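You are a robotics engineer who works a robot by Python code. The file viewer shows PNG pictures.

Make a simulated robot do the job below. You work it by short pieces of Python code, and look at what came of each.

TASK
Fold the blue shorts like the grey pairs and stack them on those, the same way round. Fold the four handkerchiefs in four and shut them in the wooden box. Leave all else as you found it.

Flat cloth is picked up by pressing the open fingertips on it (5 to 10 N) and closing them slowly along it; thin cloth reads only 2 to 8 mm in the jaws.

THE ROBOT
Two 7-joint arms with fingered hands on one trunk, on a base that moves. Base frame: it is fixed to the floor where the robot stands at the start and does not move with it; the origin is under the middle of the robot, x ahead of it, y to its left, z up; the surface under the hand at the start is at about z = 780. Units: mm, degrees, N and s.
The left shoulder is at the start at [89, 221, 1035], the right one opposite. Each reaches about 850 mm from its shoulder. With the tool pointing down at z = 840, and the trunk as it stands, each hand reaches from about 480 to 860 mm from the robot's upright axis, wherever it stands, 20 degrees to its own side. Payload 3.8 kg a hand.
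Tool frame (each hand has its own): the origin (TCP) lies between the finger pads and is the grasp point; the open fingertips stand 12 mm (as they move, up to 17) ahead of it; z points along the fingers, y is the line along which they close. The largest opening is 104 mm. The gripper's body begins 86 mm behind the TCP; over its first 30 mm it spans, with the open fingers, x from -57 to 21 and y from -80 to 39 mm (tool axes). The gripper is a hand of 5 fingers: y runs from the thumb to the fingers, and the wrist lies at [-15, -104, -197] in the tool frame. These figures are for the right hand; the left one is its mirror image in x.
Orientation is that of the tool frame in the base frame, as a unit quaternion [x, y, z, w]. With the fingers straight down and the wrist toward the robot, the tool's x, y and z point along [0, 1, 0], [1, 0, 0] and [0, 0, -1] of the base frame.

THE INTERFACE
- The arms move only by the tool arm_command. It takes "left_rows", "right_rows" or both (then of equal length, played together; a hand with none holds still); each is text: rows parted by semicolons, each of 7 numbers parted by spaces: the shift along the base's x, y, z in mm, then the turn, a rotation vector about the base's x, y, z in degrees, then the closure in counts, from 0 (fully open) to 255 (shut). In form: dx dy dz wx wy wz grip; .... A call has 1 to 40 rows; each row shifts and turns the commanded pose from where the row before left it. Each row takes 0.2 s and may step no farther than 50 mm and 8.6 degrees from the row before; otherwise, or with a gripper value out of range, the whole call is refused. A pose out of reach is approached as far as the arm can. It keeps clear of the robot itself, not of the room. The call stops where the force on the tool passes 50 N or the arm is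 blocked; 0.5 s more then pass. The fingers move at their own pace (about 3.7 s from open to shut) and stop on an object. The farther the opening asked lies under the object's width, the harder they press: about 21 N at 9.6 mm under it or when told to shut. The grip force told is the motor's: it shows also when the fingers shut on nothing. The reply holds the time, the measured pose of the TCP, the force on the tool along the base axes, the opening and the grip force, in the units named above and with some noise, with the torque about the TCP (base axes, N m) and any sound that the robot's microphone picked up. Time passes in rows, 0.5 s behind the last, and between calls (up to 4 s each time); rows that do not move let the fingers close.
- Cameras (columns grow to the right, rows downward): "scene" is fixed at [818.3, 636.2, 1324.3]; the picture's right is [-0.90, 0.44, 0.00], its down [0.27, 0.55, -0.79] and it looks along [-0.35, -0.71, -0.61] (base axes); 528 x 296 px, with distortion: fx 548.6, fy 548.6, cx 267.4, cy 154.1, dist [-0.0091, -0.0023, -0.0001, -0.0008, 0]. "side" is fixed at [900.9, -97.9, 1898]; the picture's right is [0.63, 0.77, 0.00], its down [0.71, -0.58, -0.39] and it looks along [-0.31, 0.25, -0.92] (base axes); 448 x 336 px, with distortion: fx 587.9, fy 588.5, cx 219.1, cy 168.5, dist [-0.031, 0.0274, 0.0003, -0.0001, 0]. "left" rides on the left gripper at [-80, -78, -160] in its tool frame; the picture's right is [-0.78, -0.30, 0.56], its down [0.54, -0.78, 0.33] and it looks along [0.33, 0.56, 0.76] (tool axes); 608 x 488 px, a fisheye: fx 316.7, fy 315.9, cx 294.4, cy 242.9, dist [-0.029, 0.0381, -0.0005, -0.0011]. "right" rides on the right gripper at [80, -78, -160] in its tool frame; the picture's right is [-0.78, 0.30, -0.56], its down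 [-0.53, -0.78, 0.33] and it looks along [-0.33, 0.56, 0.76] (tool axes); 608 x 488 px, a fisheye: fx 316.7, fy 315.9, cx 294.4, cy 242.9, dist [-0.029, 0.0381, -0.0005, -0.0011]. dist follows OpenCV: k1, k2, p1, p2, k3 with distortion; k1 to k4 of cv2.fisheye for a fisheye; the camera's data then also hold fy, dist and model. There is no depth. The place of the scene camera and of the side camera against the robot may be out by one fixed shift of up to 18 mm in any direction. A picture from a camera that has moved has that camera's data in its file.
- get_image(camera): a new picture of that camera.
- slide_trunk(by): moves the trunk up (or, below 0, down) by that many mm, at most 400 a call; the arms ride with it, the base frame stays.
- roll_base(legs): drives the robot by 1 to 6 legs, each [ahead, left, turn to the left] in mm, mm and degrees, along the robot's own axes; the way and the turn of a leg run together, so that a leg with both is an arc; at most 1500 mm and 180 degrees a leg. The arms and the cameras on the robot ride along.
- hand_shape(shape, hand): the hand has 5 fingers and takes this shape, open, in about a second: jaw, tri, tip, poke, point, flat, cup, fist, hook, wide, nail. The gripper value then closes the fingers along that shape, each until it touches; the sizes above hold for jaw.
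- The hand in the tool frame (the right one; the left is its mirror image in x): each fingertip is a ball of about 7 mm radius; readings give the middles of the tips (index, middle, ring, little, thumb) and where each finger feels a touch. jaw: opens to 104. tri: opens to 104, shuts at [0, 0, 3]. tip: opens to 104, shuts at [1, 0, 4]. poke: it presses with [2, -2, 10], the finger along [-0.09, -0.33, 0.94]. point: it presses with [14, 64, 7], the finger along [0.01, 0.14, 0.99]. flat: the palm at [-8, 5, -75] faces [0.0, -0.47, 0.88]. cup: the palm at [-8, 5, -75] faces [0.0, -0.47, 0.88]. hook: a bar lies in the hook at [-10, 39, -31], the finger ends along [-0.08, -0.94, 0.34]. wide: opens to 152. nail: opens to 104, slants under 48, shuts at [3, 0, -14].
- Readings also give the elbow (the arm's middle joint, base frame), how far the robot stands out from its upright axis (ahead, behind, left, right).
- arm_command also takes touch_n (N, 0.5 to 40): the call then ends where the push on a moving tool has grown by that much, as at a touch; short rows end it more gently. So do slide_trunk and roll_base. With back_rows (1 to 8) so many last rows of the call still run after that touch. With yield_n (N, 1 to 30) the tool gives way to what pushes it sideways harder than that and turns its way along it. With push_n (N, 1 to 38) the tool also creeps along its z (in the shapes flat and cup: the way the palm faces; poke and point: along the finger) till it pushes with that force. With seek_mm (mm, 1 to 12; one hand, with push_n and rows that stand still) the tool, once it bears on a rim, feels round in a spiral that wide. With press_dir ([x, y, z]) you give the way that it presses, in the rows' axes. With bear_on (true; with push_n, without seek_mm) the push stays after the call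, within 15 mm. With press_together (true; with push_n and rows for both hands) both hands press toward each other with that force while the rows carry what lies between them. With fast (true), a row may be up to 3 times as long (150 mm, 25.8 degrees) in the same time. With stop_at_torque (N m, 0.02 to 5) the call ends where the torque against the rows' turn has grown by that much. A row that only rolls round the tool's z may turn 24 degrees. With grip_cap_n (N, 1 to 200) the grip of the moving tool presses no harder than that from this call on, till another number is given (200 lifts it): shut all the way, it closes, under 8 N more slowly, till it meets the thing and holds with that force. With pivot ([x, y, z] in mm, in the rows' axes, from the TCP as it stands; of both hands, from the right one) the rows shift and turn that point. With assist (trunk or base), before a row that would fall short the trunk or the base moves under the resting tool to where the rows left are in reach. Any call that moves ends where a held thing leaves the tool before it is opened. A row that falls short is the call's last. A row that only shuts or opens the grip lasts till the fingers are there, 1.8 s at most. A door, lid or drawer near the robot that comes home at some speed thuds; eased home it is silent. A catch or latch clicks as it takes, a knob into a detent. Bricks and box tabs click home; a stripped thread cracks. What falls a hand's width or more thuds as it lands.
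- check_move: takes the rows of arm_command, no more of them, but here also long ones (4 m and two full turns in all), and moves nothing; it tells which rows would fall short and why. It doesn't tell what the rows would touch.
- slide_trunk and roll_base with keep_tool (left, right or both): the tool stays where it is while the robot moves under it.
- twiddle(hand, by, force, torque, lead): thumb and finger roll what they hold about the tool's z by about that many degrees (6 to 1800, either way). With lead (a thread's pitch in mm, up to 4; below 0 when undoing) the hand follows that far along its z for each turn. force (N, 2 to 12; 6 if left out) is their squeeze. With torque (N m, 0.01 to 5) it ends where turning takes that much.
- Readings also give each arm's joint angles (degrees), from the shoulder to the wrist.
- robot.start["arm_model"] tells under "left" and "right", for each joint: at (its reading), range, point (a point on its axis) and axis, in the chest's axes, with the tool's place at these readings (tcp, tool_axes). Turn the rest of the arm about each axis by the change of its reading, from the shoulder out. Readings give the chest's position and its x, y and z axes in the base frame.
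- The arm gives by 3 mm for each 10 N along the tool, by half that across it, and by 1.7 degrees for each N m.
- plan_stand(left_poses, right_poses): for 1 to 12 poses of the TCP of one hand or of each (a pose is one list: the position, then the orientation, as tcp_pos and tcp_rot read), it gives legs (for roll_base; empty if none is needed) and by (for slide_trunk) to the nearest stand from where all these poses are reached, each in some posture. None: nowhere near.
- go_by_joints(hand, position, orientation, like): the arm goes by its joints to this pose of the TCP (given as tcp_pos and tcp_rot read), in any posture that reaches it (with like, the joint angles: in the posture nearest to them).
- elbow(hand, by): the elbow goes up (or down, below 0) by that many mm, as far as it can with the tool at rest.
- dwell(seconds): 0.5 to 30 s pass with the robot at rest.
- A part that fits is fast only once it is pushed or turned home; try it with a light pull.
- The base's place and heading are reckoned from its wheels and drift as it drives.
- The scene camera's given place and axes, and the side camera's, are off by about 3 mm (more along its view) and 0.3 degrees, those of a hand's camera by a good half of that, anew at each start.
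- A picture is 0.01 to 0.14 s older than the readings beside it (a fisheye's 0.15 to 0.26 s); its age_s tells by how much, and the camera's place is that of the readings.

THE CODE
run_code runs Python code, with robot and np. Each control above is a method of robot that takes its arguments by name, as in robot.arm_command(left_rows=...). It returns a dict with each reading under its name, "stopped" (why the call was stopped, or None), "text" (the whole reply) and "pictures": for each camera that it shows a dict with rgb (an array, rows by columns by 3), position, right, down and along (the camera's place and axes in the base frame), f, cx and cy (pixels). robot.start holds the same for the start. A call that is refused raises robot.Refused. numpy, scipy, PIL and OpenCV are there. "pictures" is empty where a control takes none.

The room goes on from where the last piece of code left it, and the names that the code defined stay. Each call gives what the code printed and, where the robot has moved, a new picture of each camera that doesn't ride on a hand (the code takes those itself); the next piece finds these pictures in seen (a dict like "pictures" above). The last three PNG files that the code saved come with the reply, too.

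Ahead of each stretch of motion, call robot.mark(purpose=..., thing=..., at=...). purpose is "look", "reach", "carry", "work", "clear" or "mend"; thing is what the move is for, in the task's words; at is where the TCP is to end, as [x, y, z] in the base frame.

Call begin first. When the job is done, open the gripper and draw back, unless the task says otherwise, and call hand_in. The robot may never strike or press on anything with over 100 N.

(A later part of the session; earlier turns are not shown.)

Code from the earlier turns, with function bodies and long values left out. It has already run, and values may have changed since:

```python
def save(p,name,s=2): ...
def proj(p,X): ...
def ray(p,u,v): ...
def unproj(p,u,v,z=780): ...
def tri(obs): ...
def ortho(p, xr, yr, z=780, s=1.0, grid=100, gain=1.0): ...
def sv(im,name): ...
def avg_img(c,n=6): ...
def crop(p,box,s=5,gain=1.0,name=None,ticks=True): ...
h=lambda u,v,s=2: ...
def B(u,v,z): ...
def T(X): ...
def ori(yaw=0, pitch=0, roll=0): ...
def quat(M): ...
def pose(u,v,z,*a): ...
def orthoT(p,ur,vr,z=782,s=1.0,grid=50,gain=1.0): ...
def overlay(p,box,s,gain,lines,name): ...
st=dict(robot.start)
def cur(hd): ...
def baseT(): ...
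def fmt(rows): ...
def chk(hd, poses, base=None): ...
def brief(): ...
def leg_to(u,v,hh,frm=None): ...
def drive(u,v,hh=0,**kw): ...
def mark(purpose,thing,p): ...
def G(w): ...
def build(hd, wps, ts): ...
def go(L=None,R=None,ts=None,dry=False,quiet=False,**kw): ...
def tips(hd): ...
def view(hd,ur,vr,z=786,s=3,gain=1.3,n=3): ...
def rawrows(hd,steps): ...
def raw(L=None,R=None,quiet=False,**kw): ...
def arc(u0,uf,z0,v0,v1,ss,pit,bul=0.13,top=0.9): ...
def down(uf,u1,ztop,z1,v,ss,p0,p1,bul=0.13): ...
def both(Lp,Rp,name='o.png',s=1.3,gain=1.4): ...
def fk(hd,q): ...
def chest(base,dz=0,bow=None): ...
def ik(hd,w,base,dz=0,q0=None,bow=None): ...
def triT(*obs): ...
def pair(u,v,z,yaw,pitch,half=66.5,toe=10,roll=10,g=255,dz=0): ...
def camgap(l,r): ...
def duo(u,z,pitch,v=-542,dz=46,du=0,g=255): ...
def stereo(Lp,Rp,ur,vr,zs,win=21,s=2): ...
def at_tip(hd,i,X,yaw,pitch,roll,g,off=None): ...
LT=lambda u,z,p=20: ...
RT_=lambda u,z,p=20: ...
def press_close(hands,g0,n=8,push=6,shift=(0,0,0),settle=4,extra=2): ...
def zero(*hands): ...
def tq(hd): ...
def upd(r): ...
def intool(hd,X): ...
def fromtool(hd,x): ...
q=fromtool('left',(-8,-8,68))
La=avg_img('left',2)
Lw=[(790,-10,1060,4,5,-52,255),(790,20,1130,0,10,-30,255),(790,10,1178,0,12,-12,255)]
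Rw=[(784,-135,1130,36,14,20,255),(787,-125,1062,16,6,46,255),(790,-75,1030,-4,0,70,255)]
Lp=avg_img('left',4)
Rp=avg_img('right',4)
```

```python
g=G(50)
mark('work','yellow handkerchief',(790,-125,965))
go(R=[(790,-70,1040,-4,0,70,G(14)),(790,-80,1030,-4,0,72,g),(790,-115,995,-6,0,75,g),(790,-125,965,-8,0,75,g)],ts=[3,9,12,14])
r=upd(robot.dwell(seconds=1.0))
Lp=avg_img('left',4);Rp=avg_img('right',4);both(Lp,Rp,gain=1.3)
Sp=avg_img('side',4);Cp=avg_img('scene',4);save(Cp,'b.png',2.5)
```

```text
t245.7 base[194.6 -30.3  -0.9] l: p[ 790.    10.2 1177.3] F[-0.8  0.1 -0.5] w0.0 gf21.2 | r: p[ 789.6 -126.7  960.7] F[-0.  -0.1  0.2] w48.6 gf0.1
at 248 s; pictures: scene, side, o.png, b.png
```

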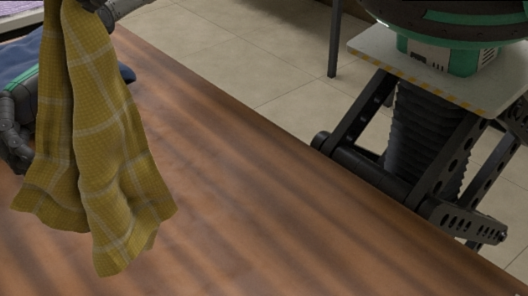

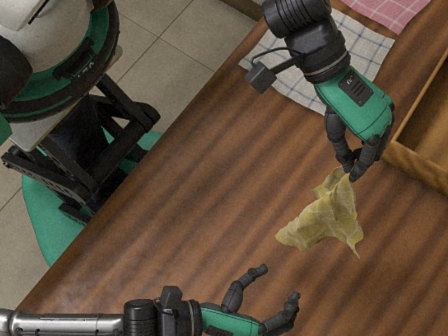

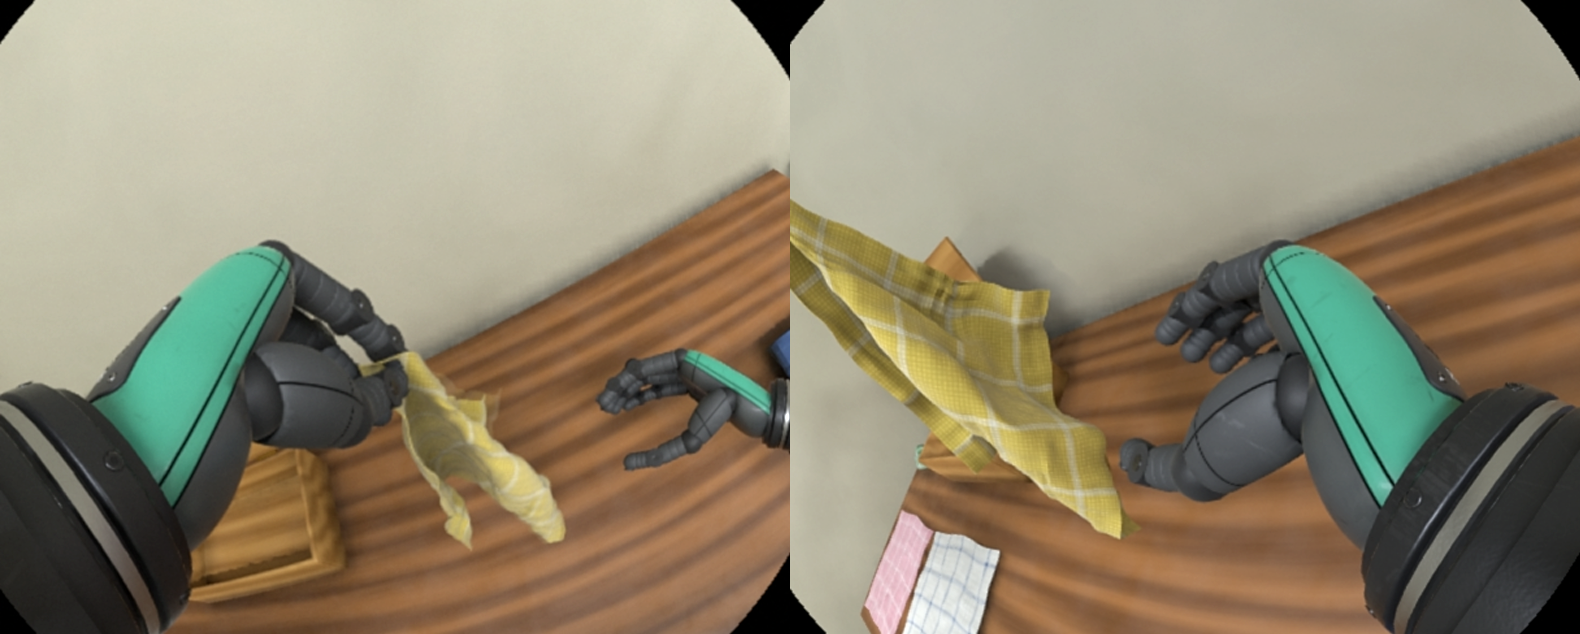

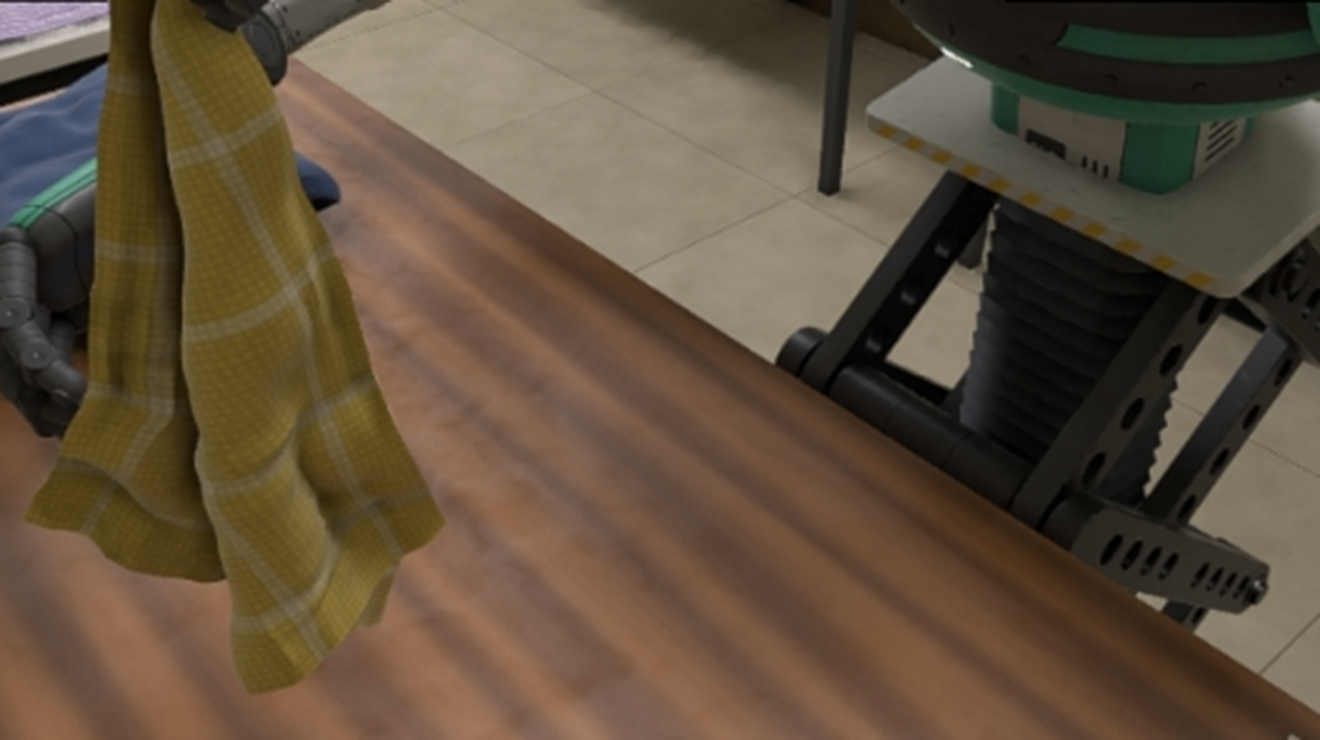

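```python
Lp=avg_img('left',3);Rp=avg_img('right',3);Sp=avg_img('side',3);Cp=avg_img('scene',3)
print('A',triT((Rp,199.5,223),(Lp,376,307)),triT((Sp,360,258),(Cp,10.5,207.5)))
print('x',triT((Rp,173,246),(Cp,45,198)))
sv(np.hstack([crop(Rp,(90,190,280,420),3.8,1.5),crop(Lp,(300,260,450,430),5,1.5)[:874-24].repeat(1,0)[:850] if False else np.pad(crop(Lp,(300,260,450,430),5,1.5),((0,24),(0,0),(0,0)))]),'a.png')
```

```text
A (array([869.2, -26.3, 996.1]), array([3.3, 3.3])) (array([890.4,  -1. , 992.9]), array([2.4, 2.4]))
x (array([863.5,  13.3, 996.3]), array([3.1, 3.1]))
at 248 s; pictures: a.png
```

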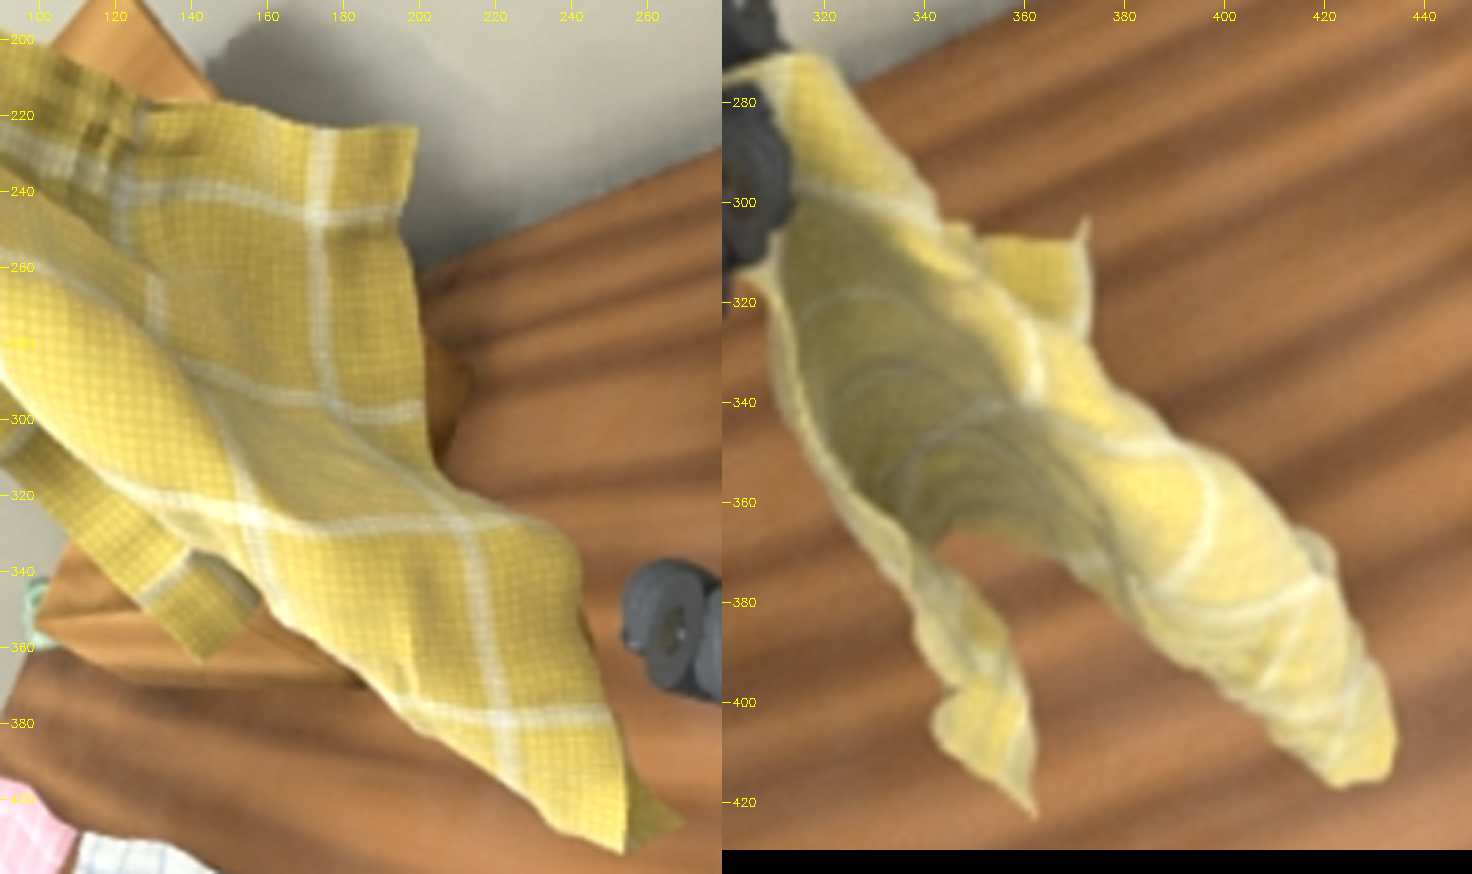

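```python
mark('reach','yellow handkerchief',(790,-135,1022))
g=G(45)
go(L=(790,10,1178,-62,12,-8,255),R=(790,-138,1022,0,0,62,g),ts=14)
r=upd(robot.dwell(seconds=1.0))
for i in range(2):
    Lp=robot.get_image(camera='left')['pictures']['left'];Rp=robot.get_image(camera='right')['pictures']['right']
    sv(np.hstack([crop(Lp,(250,120,608,420),2.4,1.4),crop(Rp,(60,140,400,440),2.4,1.4)]),f'a{i}.png')
```

```text
t251.2 base[194.6 -30.3  -0.9] l: p[ 790.     9.8 1177.8] F[-0.7 -0.3  0.1] w0.0 gf20.9 | r: p[ 790.3 -137.3 1021.4] F[-0.1  0.   0.2] w45.4 gf0.1
at 253 s; pictures: scene, side, a0.png, a1.png
```

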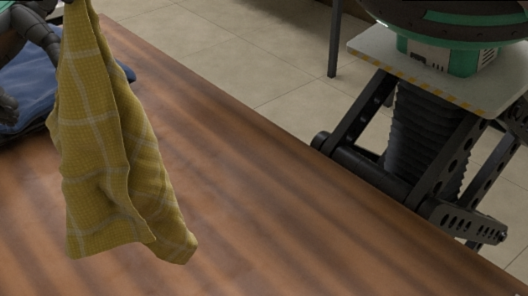

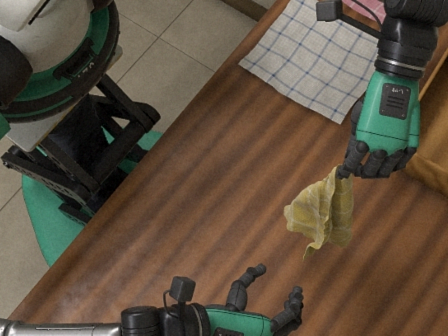

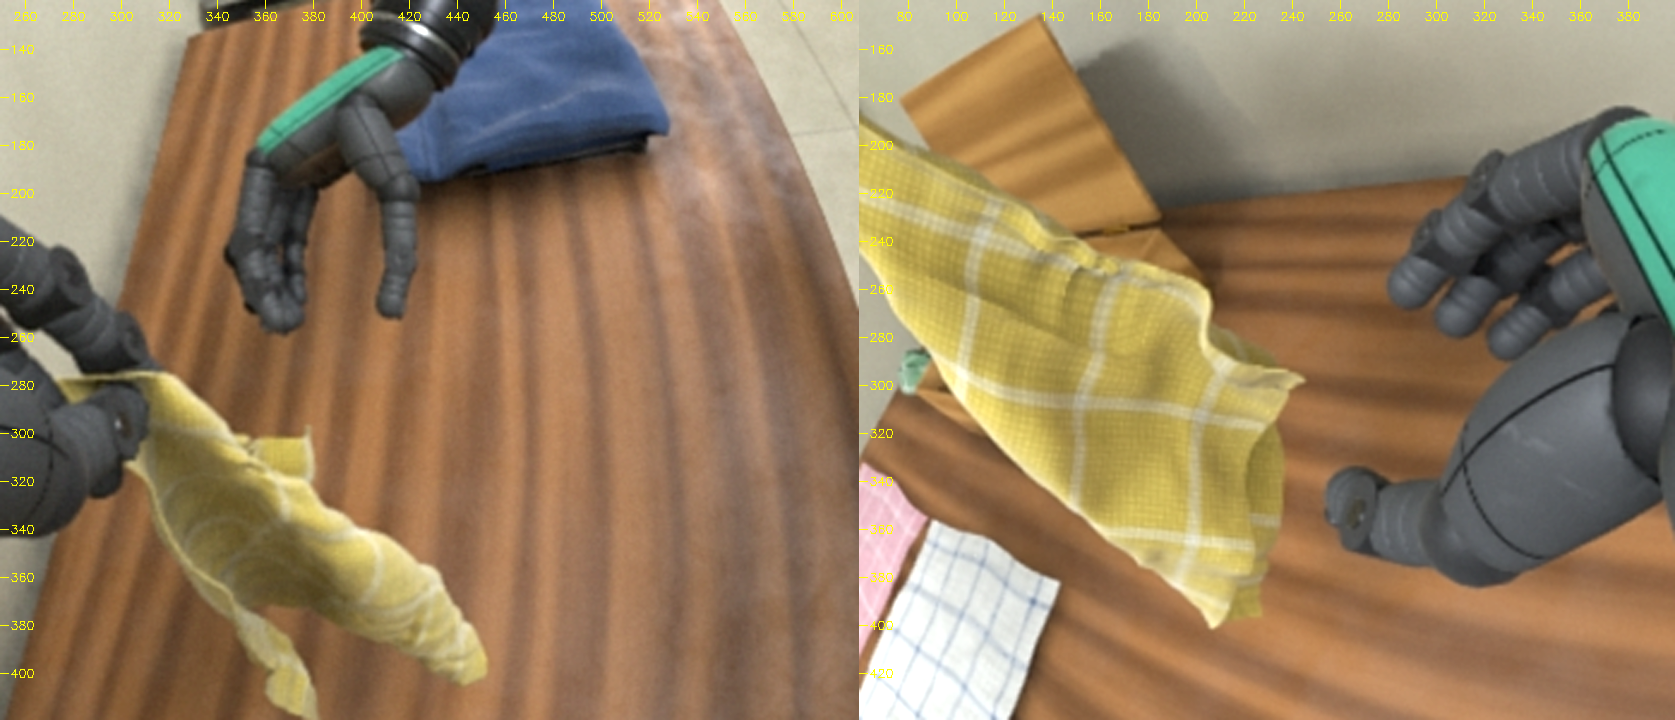

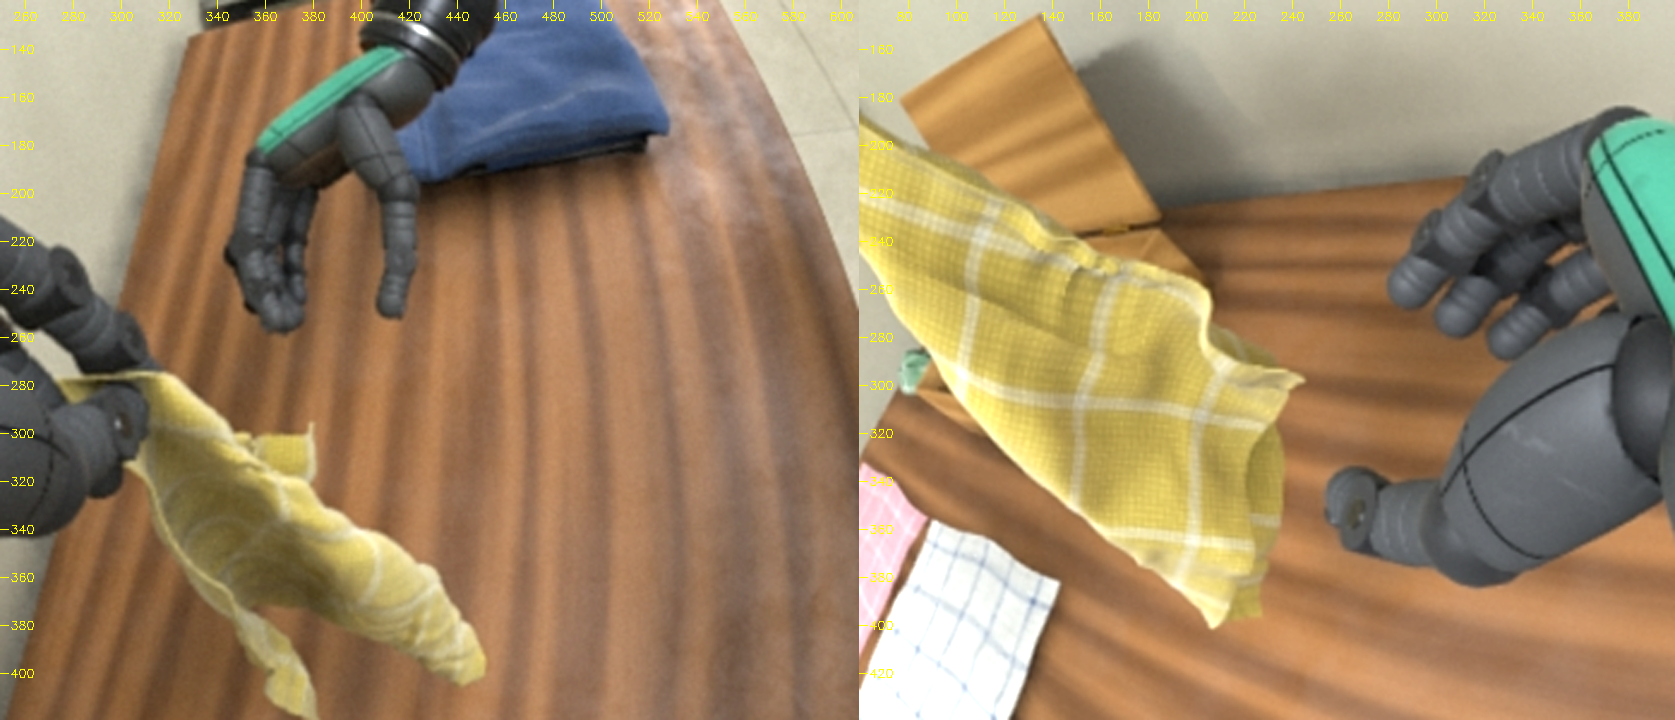

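```python
for nm,o in dict(A=((379,295.5),(245,298)),band=((372,322),(203,312)),e=((379,320),(226,317))).items():
    X,e=triT((Lp,*o[0]),(Rp,*o[1])); print(nm,X,e,intool('right',X))
```

```text
A [804.2 -80.5 998. ] [0.3 0.3] [ 6.  13.9 61.2]
band [ 796.2  -42.8 1002.3] [9.9 9.9] [27.5  5.9 92.4]
e [798.6 -53.1 983.6] [6.1 6.1] [ 6.1  8.4 92.1]
at 253 s; pictures: none, as the robot has not moved
```

```python
q=fromtool('right',(21,10,78)); print(q)
mark('reach','yellow handkerchief',q)
go(R=[(*q,0,0,62,G(34)),(*q,0,0,62,255),(*q,0,0,62,255)],ts=[5,12,14])
Ra=avg_img('right',2)
mark('work','yellow handkerchief',(880,-150,1075))
Lw=[(820,35,1140,-35,14,-10,255),(860,62,1095,-10,18,-10,255),(880,68,1075,0,20,-10,255)]
Rw=[(825,-110,1025,0,6,45,255),(862,-142,1058,0,15,20,255),(880,-148,1075,0,20,10,255)]
print([(round(camgap(l,r_)),round(np.linalg.norm(np.array(l[:3])-r_[:3]))) for l,r_ in zip(Lw,Rw)])
go(L=Lw,R=Rw,ts=[5,11,15])
r=upd(robot.dwell(seconds=0.5))
Lp=avg_img('left',3);Rp=avg_img('right',3);both(Lp,Rp,gain=1.3)
crop(Ra,(190,190,450,430),3,1.4,'a.png')
```

```text
[ 800.3  -58.5 1003.3]
t258.9 base[194.6 -30.3  -0.9] l: p[ 790.2    9.8 1177.4] F[-0.7  0.1  0.1] w0.0 gf20.6 | r: p[ 800.4  -59.1 1004. ] F[0. 0. 0.] w3.0 gf21.1  
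[(251, 185), (158, 207), (114, 216)]
t262.5 base[194.6 -30.3  -0.9] l: p[ 879.4   67.8 1074.8] F[-0.6  0.2 -0.4] w0.0 gf20.9 | r: p[ 880.1 -147.3 1074.9] F[-0.1  0.1  0.2] w2.7 gf21.3
at 263 s; pictures: scene, side, o.png, a.png
```

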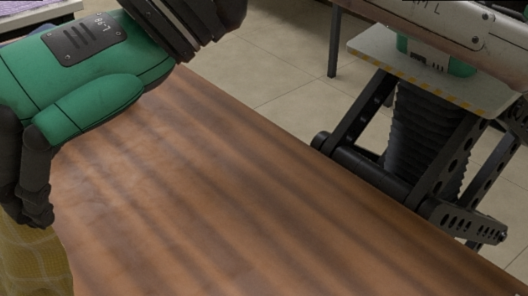

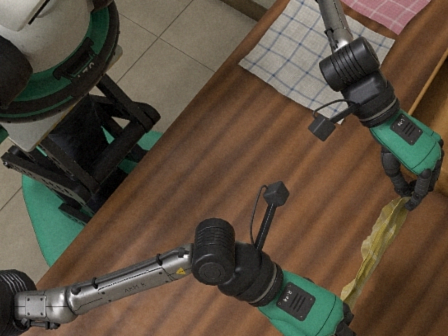

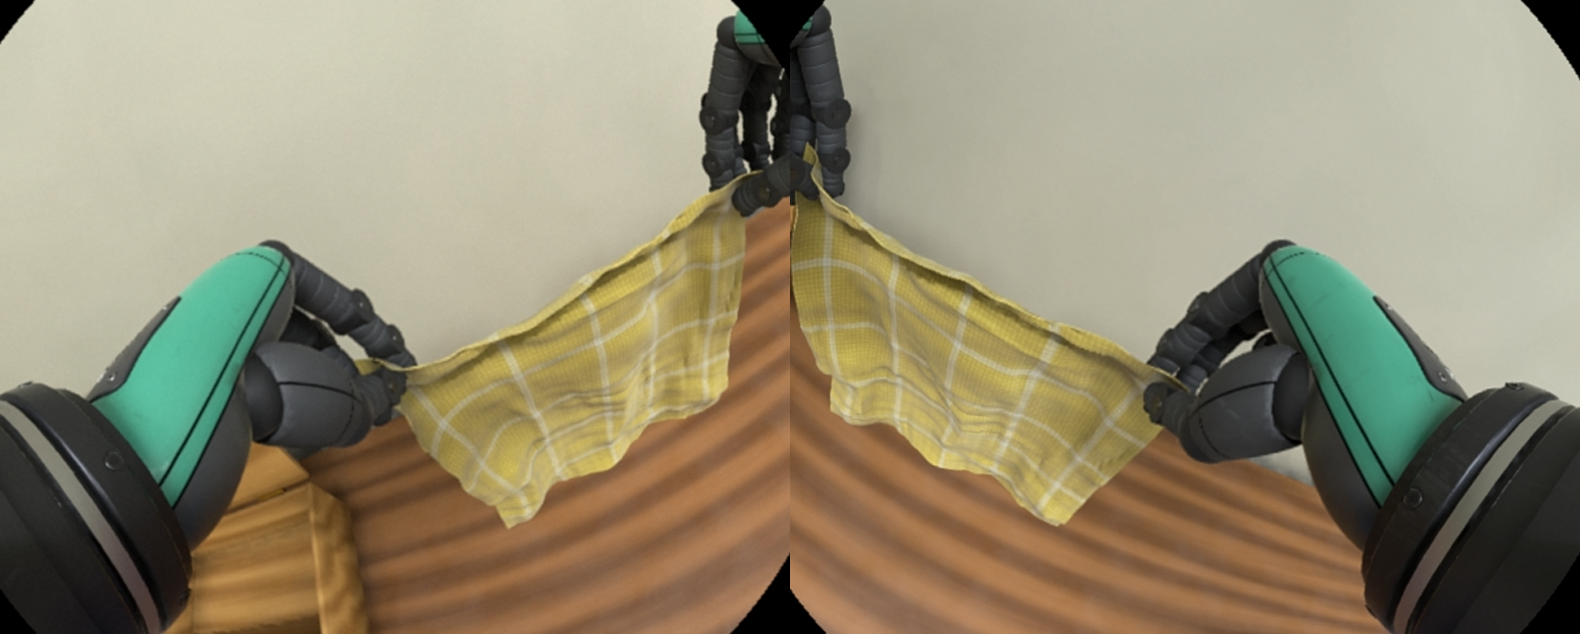

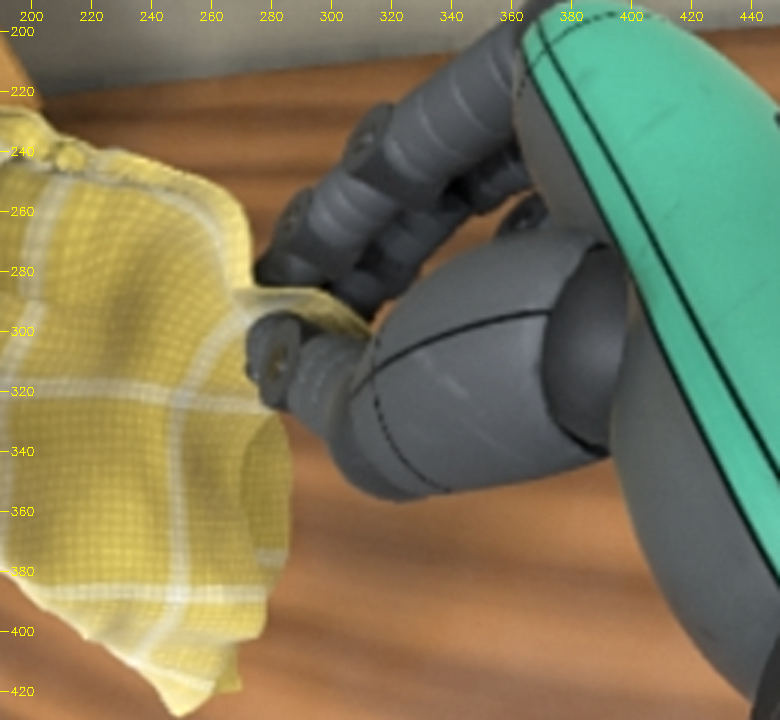

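```python
print(triT((Lp,392,406),(Rp,31.5,318)),triT((Lp,559,298.5),(Rp,210,405)))
def two(u,z,p,vl=72,vr=-152,roll=10,g=255,yaw=0): return (u,vl,z,-yaw,p,-roll,g),(u,vr,z,yaw,p,roll,g)
WW=[two(925,1050,22),two(905,1018,22),two(830,965,15),two(745,905,0)]
mark('work','yellow handkerchief',WW[-1][1])
go(L=[w[0] for w in WW],R=[w[1] for w in WW],ts=[4,7,13,21])
Lp=avg_img('left',3);Rp=avg_img('right',3);both(Lp,Rp,gain=1.3)
Sp=avg_img('side',3)
sv(np.hstack([orthoT(p_,(650,1000),(-220,140),z=784,s=1.5,gain=1.4) for p_ in(Lp,Rp,Sp)]),'b.png')
```

```text
(array([871.6,  69.2, 853. ]), array([0.5, 0.5])) (array([ 880.7, -162.6,  866.2]), array([0.5, 0.5]))
t268.0 base[194.6 -30.3  -0.9] l: p[745.1  72.3 904.9] F[-0.5 -2.7  0.1] w0.0 gf21.0 | r: p[ 744.1 -152.   904.7] F[-0.   2.7  0.3] w2.7 gf21.1
at 268 s; pictures: scene, side, o.png, b.png
```

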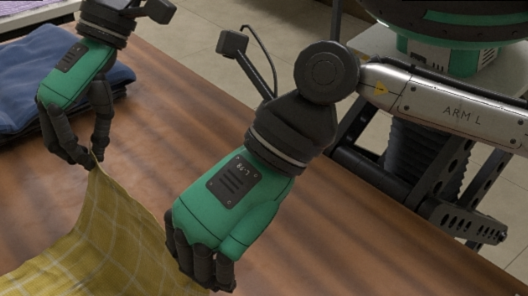

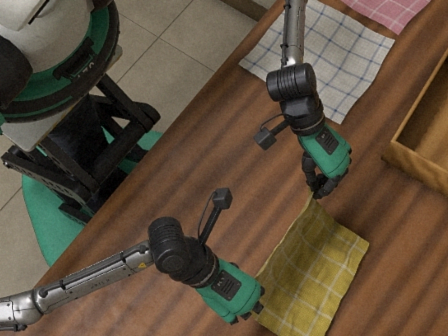

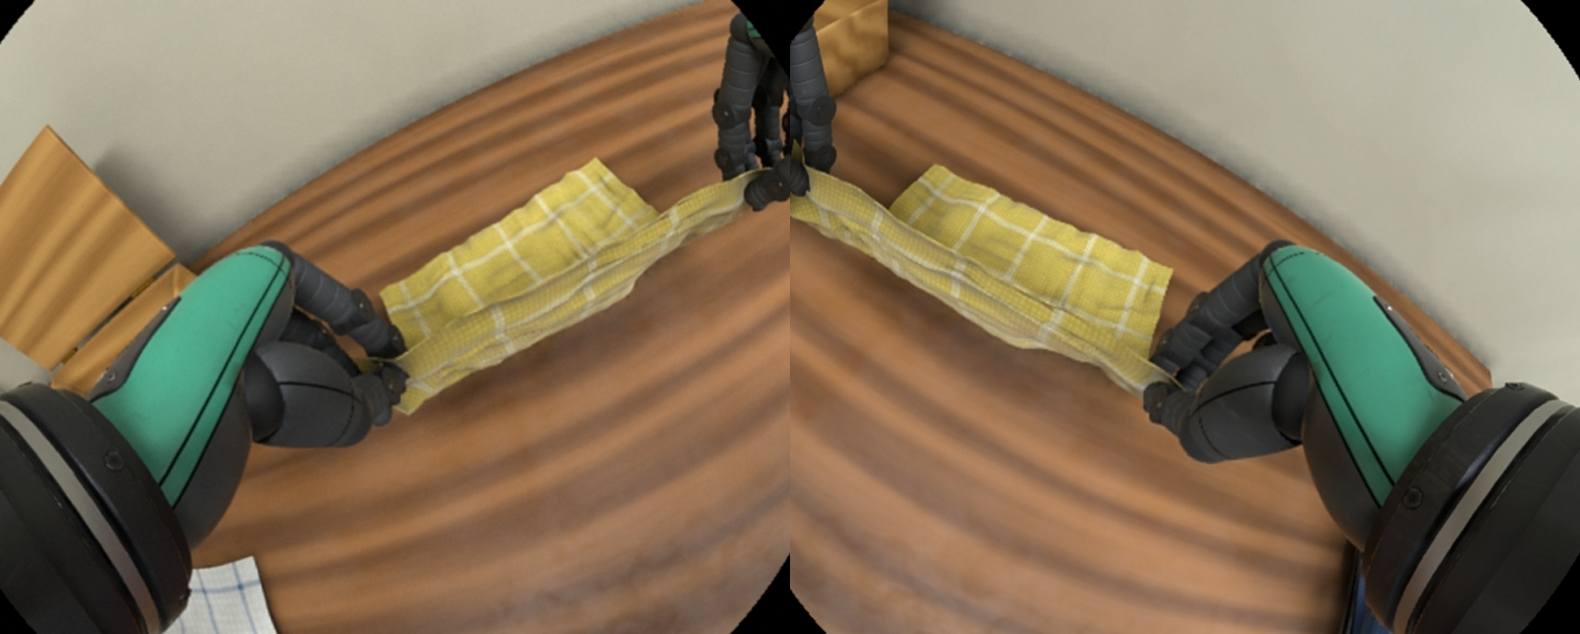

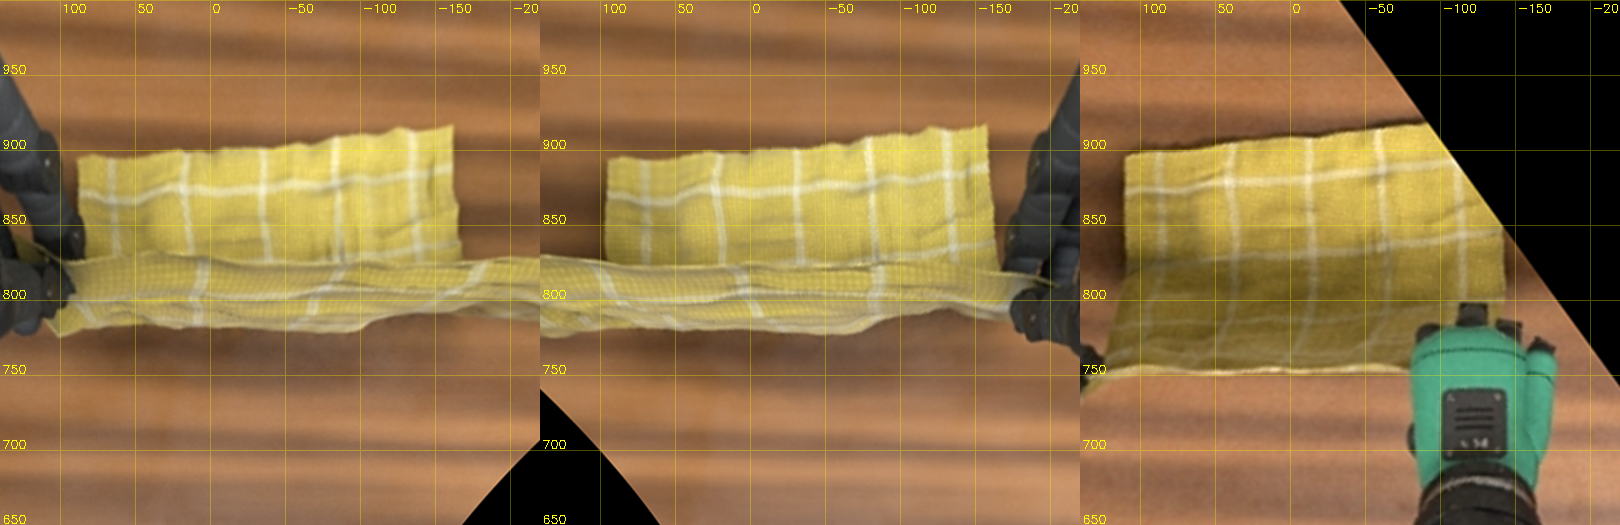

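```python
mark('work','yellow handkerchief',(682,-150,905))
go(L=(695,72,903,0,-5,-10,255),R=(682,-150,908,0,-5,10,255),ts=6)
Lp=avg_img('left',3);Rp=avg_img('right',3)
sv(np.hstack([orthoT(p_,(650,930),(-200,130),z=784,s=2.4,gain=1.4) for p_ in(Lp,Rp)]),'b.png')
sv(np.hstack([crop(Lp,(250,240,370,340),6,1.4),crop(Rp,(230,240,350,340),6,1.4)]),'a.png')
```

```text
t269.7 base[194.6 -30.3  -0.9] l: p[695.4  72.  902.9] F[-0.2 -2.   0.2] w0.0 gf20.9 | r: p[ 682.8 -150.3  907.4] F[0.1 1.  0.2] w2.7 gf21.0
at 270 s; pictures: scene, side, b.png, a.png
```

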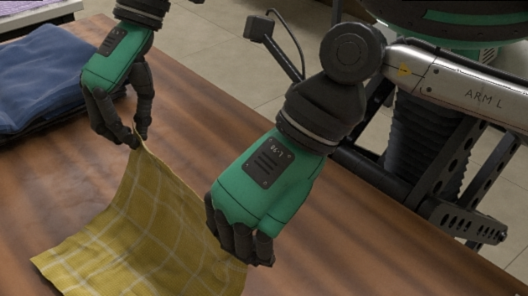

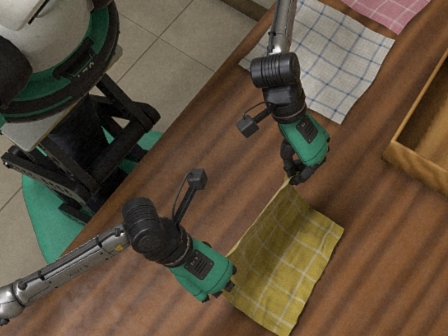

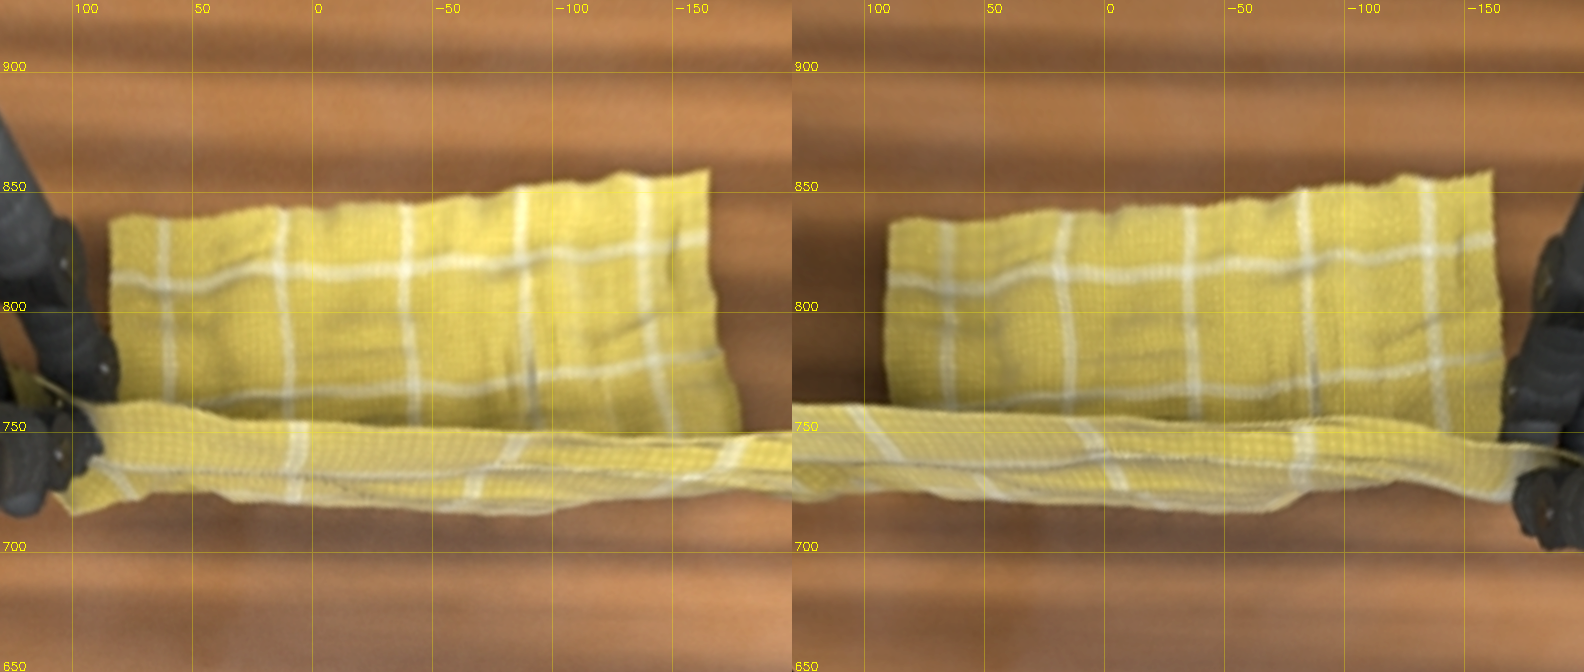

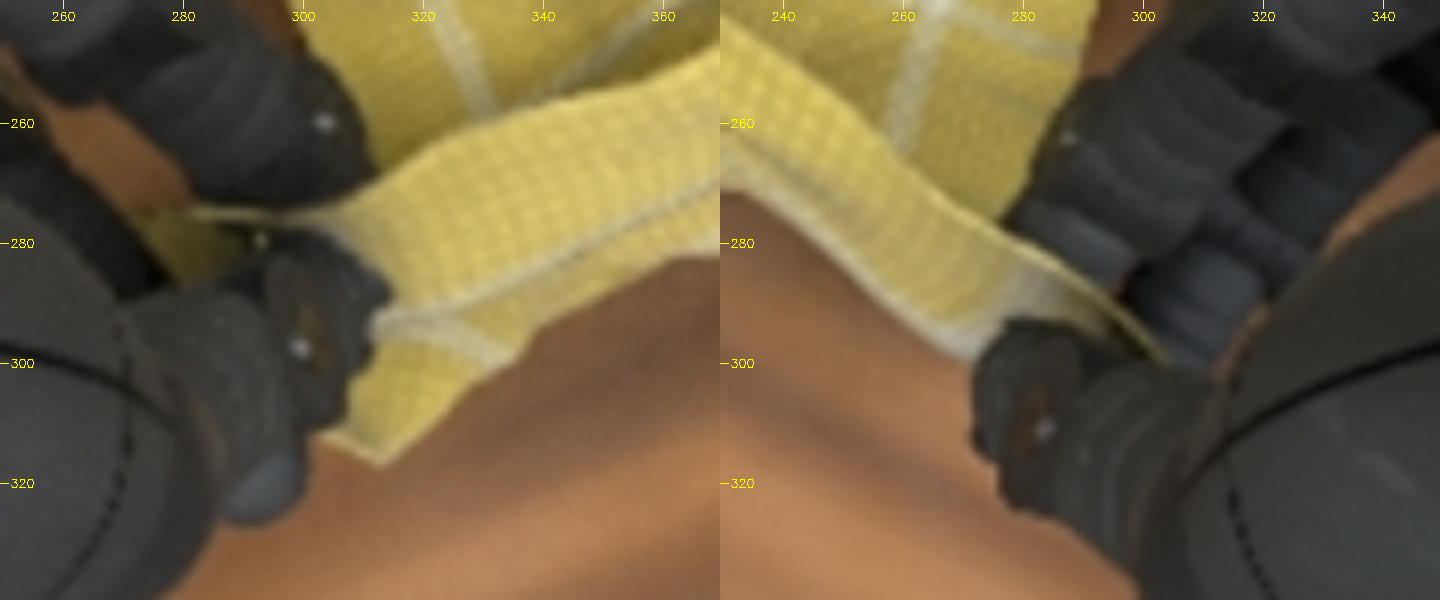

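```python
Lw=[(745,71,888,0,-14,-10,255),(800,70,842,0,-28,-8,255),(827,70,802,0,-35,-6,255)]
Rw=[(752,-150,890,0,-14,10,255),(815,-149,843,0,-28,8,255),(844,-149,803,0,-35,6,255)]
mark('work','yellow handkerchief',Rw[-1])
go(L=Lw,R=Rw,ts=[5,10,15])
g=G(30)
Lw=[(829,70,805,0,-34,-6,G(13)),(843,72,813,0,-28,-6,g),(845,85,860,0,-10,-6,g)]
Rw=[(846,-149,806,0,-34,6,G(13)),(860,-151,814,0,-28,6,g),(862,-165,860,0,-10,6,g)]
mark('clear','yellow handkerchief',Rw[-1])
go(L=Lw,R=Rw,ts=[3,7,11])
Lp=avg_img('left',3);Rp=avg_img('right',3);both(Lp,Rp,gain=1.3)
Sp=avg_img('side',3)
sv(np.hstack([orthoT(p_,(650,930),(-200,130),z=785,s=1.6,gain=1.4) for p_ in(Lp,Rp,Sp)]),'b.png')
```

```text
Traceback (most recent call last):
  File "code81", line 5, in <module>
    go(L=Lw,R=Rw,ts=[5,10,15])
    ~~^^^^^^^^^^^^^^^^^^^^^^^^
  File "code9", line 32, in go
    raise RuntimeError(c)
RuntimeError: right hand would fall short: row 15 (row 15: the arm is stretched; short by 7.0 mm and 1.0 degrees; the last pose is in reach with the trunk moved by -150.0 mm; with assist the robot looks for a place from which the rows are in reach)
left fingertips at the last pose, as now bent (base frame): [[791.0, 270.0, 792.0], [774.0, 286.0, 803.0], [773.0, 303.0, 800.0], [777.0, 320.0, 807.0], [788.0, 277.0, 800.0]]
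right fingertips at the last pose, as now bent (base frame): [[858.0, 74.0, 796.0], [861.0, 59.0, 796.0], [862.0, 41.0, 800.0], [874.0, 28.0, 807.0], [851.0, 67.0, 805.0]]
at 270 s; pictures: scene, side
```

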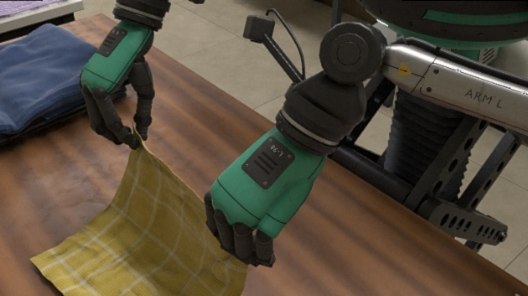

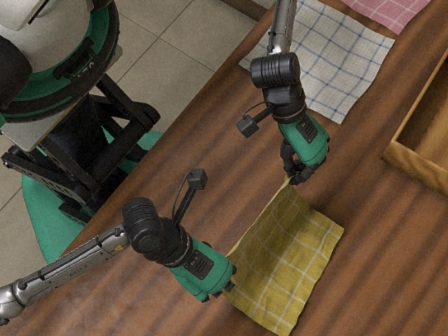

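```python
Lw=[(745,71,888,0,-13,-10,255),(800,70,842,0,-25,-8,255),(827,70,802,0,-30,-6,255)]
Rw=[(752,-150,890,0,-13,10,255),(815,-149,843,0,-23,8,255),(844,-149,802,0,-27,6,255)]
mark('work','yellow handkerchief',Rw[-1])
go(L=Lw,R=Rw,ts=[5,10,15])
g=G(30)
Lw=[(829,70,805,0,-29,-6,G(13)),(843,72,812,0,-23,-6,g),(845,85,860,0,-8,-6,g)]
Rw=[(846,-149,805,0,-26,6,G(13)),(860,-151,812,0,-20,6,g),(862,-165,860,0,-8,6,g)]
mark('clear','yellow handkerchief',Rw[-1])
go(L=Lw,R=Rw,ts=[3,7,11])
Lp=avg_img('left',3);Rp=avg_img('right',3);both(Lp,Rp,gain=1.3)
Sp=avg_img('side',3)
sv(np.hstack([orthoT(p_,(650,930),(-200,130),z=785,s=1.6,gain=1.4) for p_ in(Lp,Rp,Sp)]),'b.png')
```

```text
t273.4 base[194.6 -30.3  -0.9] l: p[826.4  69.5 802.6] F[-0.  -0.5  1.2] w0.0 gf20.9 | r: p[ 843.9 -149.2  803. ] F[0.1 0.2 0.3] w2.7 gf20.9  
t276.3 base[194.6 -30.3  -0.9] l: p[845.9  85.5 859.4] F[-0.3 -0.3  0.3] w28.6 gf0.0 | r: p[ 862.  -165.3  859.7] F[-0.1  0.   0.2] w30.0 gf0.0
at 276 s; pictures: scene, side, o.png, b.png
```

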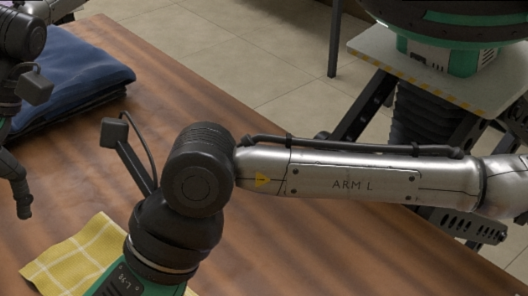

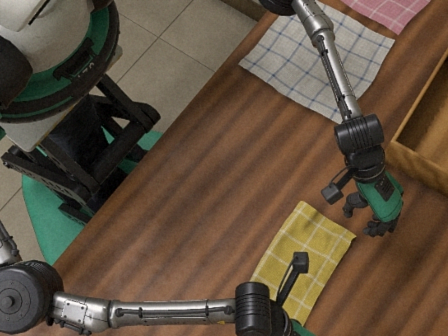

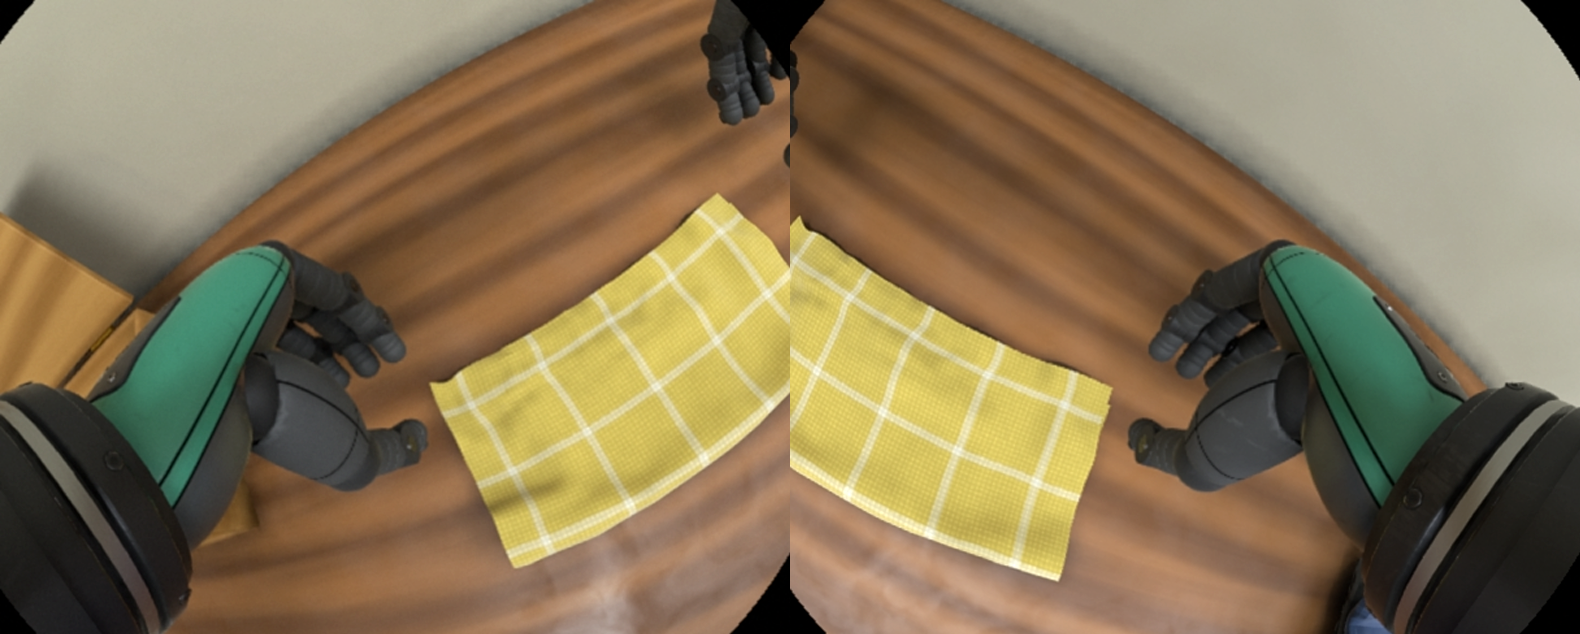

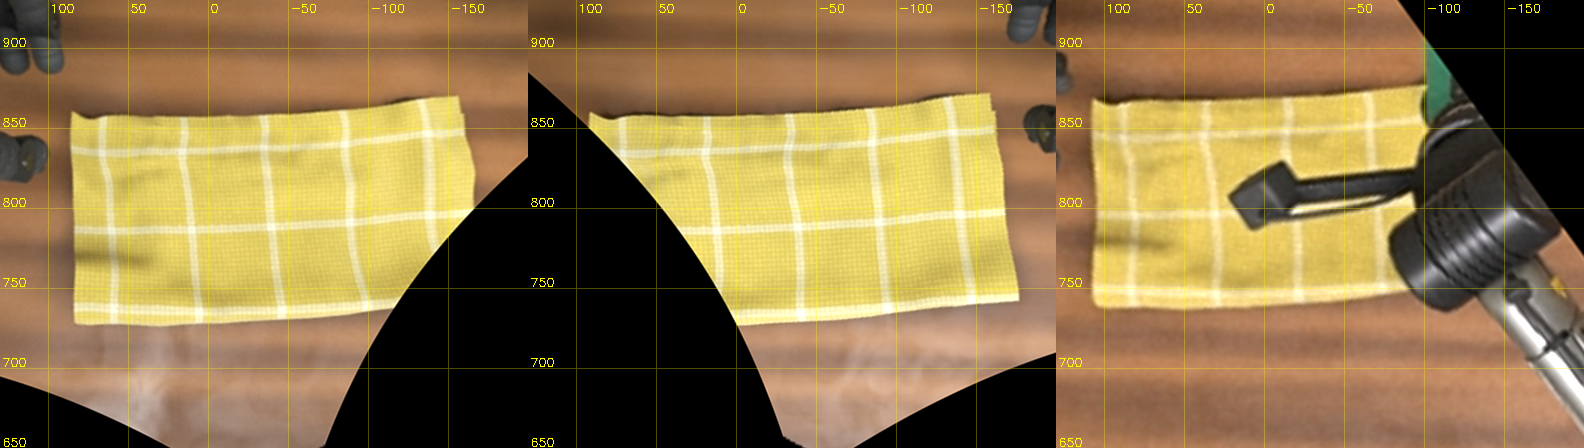

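```python
g=G(37)
Lw=[(820,-20,875,-40,-2,-3,g),(792,-150,825,-85,-2,0,g)]
Rw=[(810,-270,915,0,0,10,g),(740,-360,950,10,0,15,g)]
go(L=Lw,R=Rw,ts=[6,13],dry=True)
mark('reach','yellow handkerchief',Lw[-1])
go(L=Lw,R=Rw,ts=[6,13])
Lp,a=view('left',(710,890),(-230,-50),z=785,s=4,gain=1.2);sv(a,'a.png')
Rp=avg_img('right',2);both(Lp,Rp,gain=1.2);print(st['left_fingertips'],st['left_joint angles'])
```

```text
left max step 22.8 6.8
right max step 23.6 1.6
every row is in reach
t279.6 base[194.7 -30.2  -0.9] l: p[ 791.  -150.1  825.4] F[ 0.3 -0.1  0.1] w35.4 gf0.0 | r: p[ 740.  -359.1  950.1] F[ 0.2 -0.1  0.2] w37.8 gf0.1  
[[-6.0, 24.9, 4.4], [11.1, 25.1, 4.3], [27.5, 26.2, -0.2], [43.1, 28.6, -11.7], [0.3, -24.7, 2.6]] [82.5, -2.2, -73.1, 40.8, 92.1, -63.8, -50.0]
at 280 s; pictures: scene, side, a.png, o.png
```

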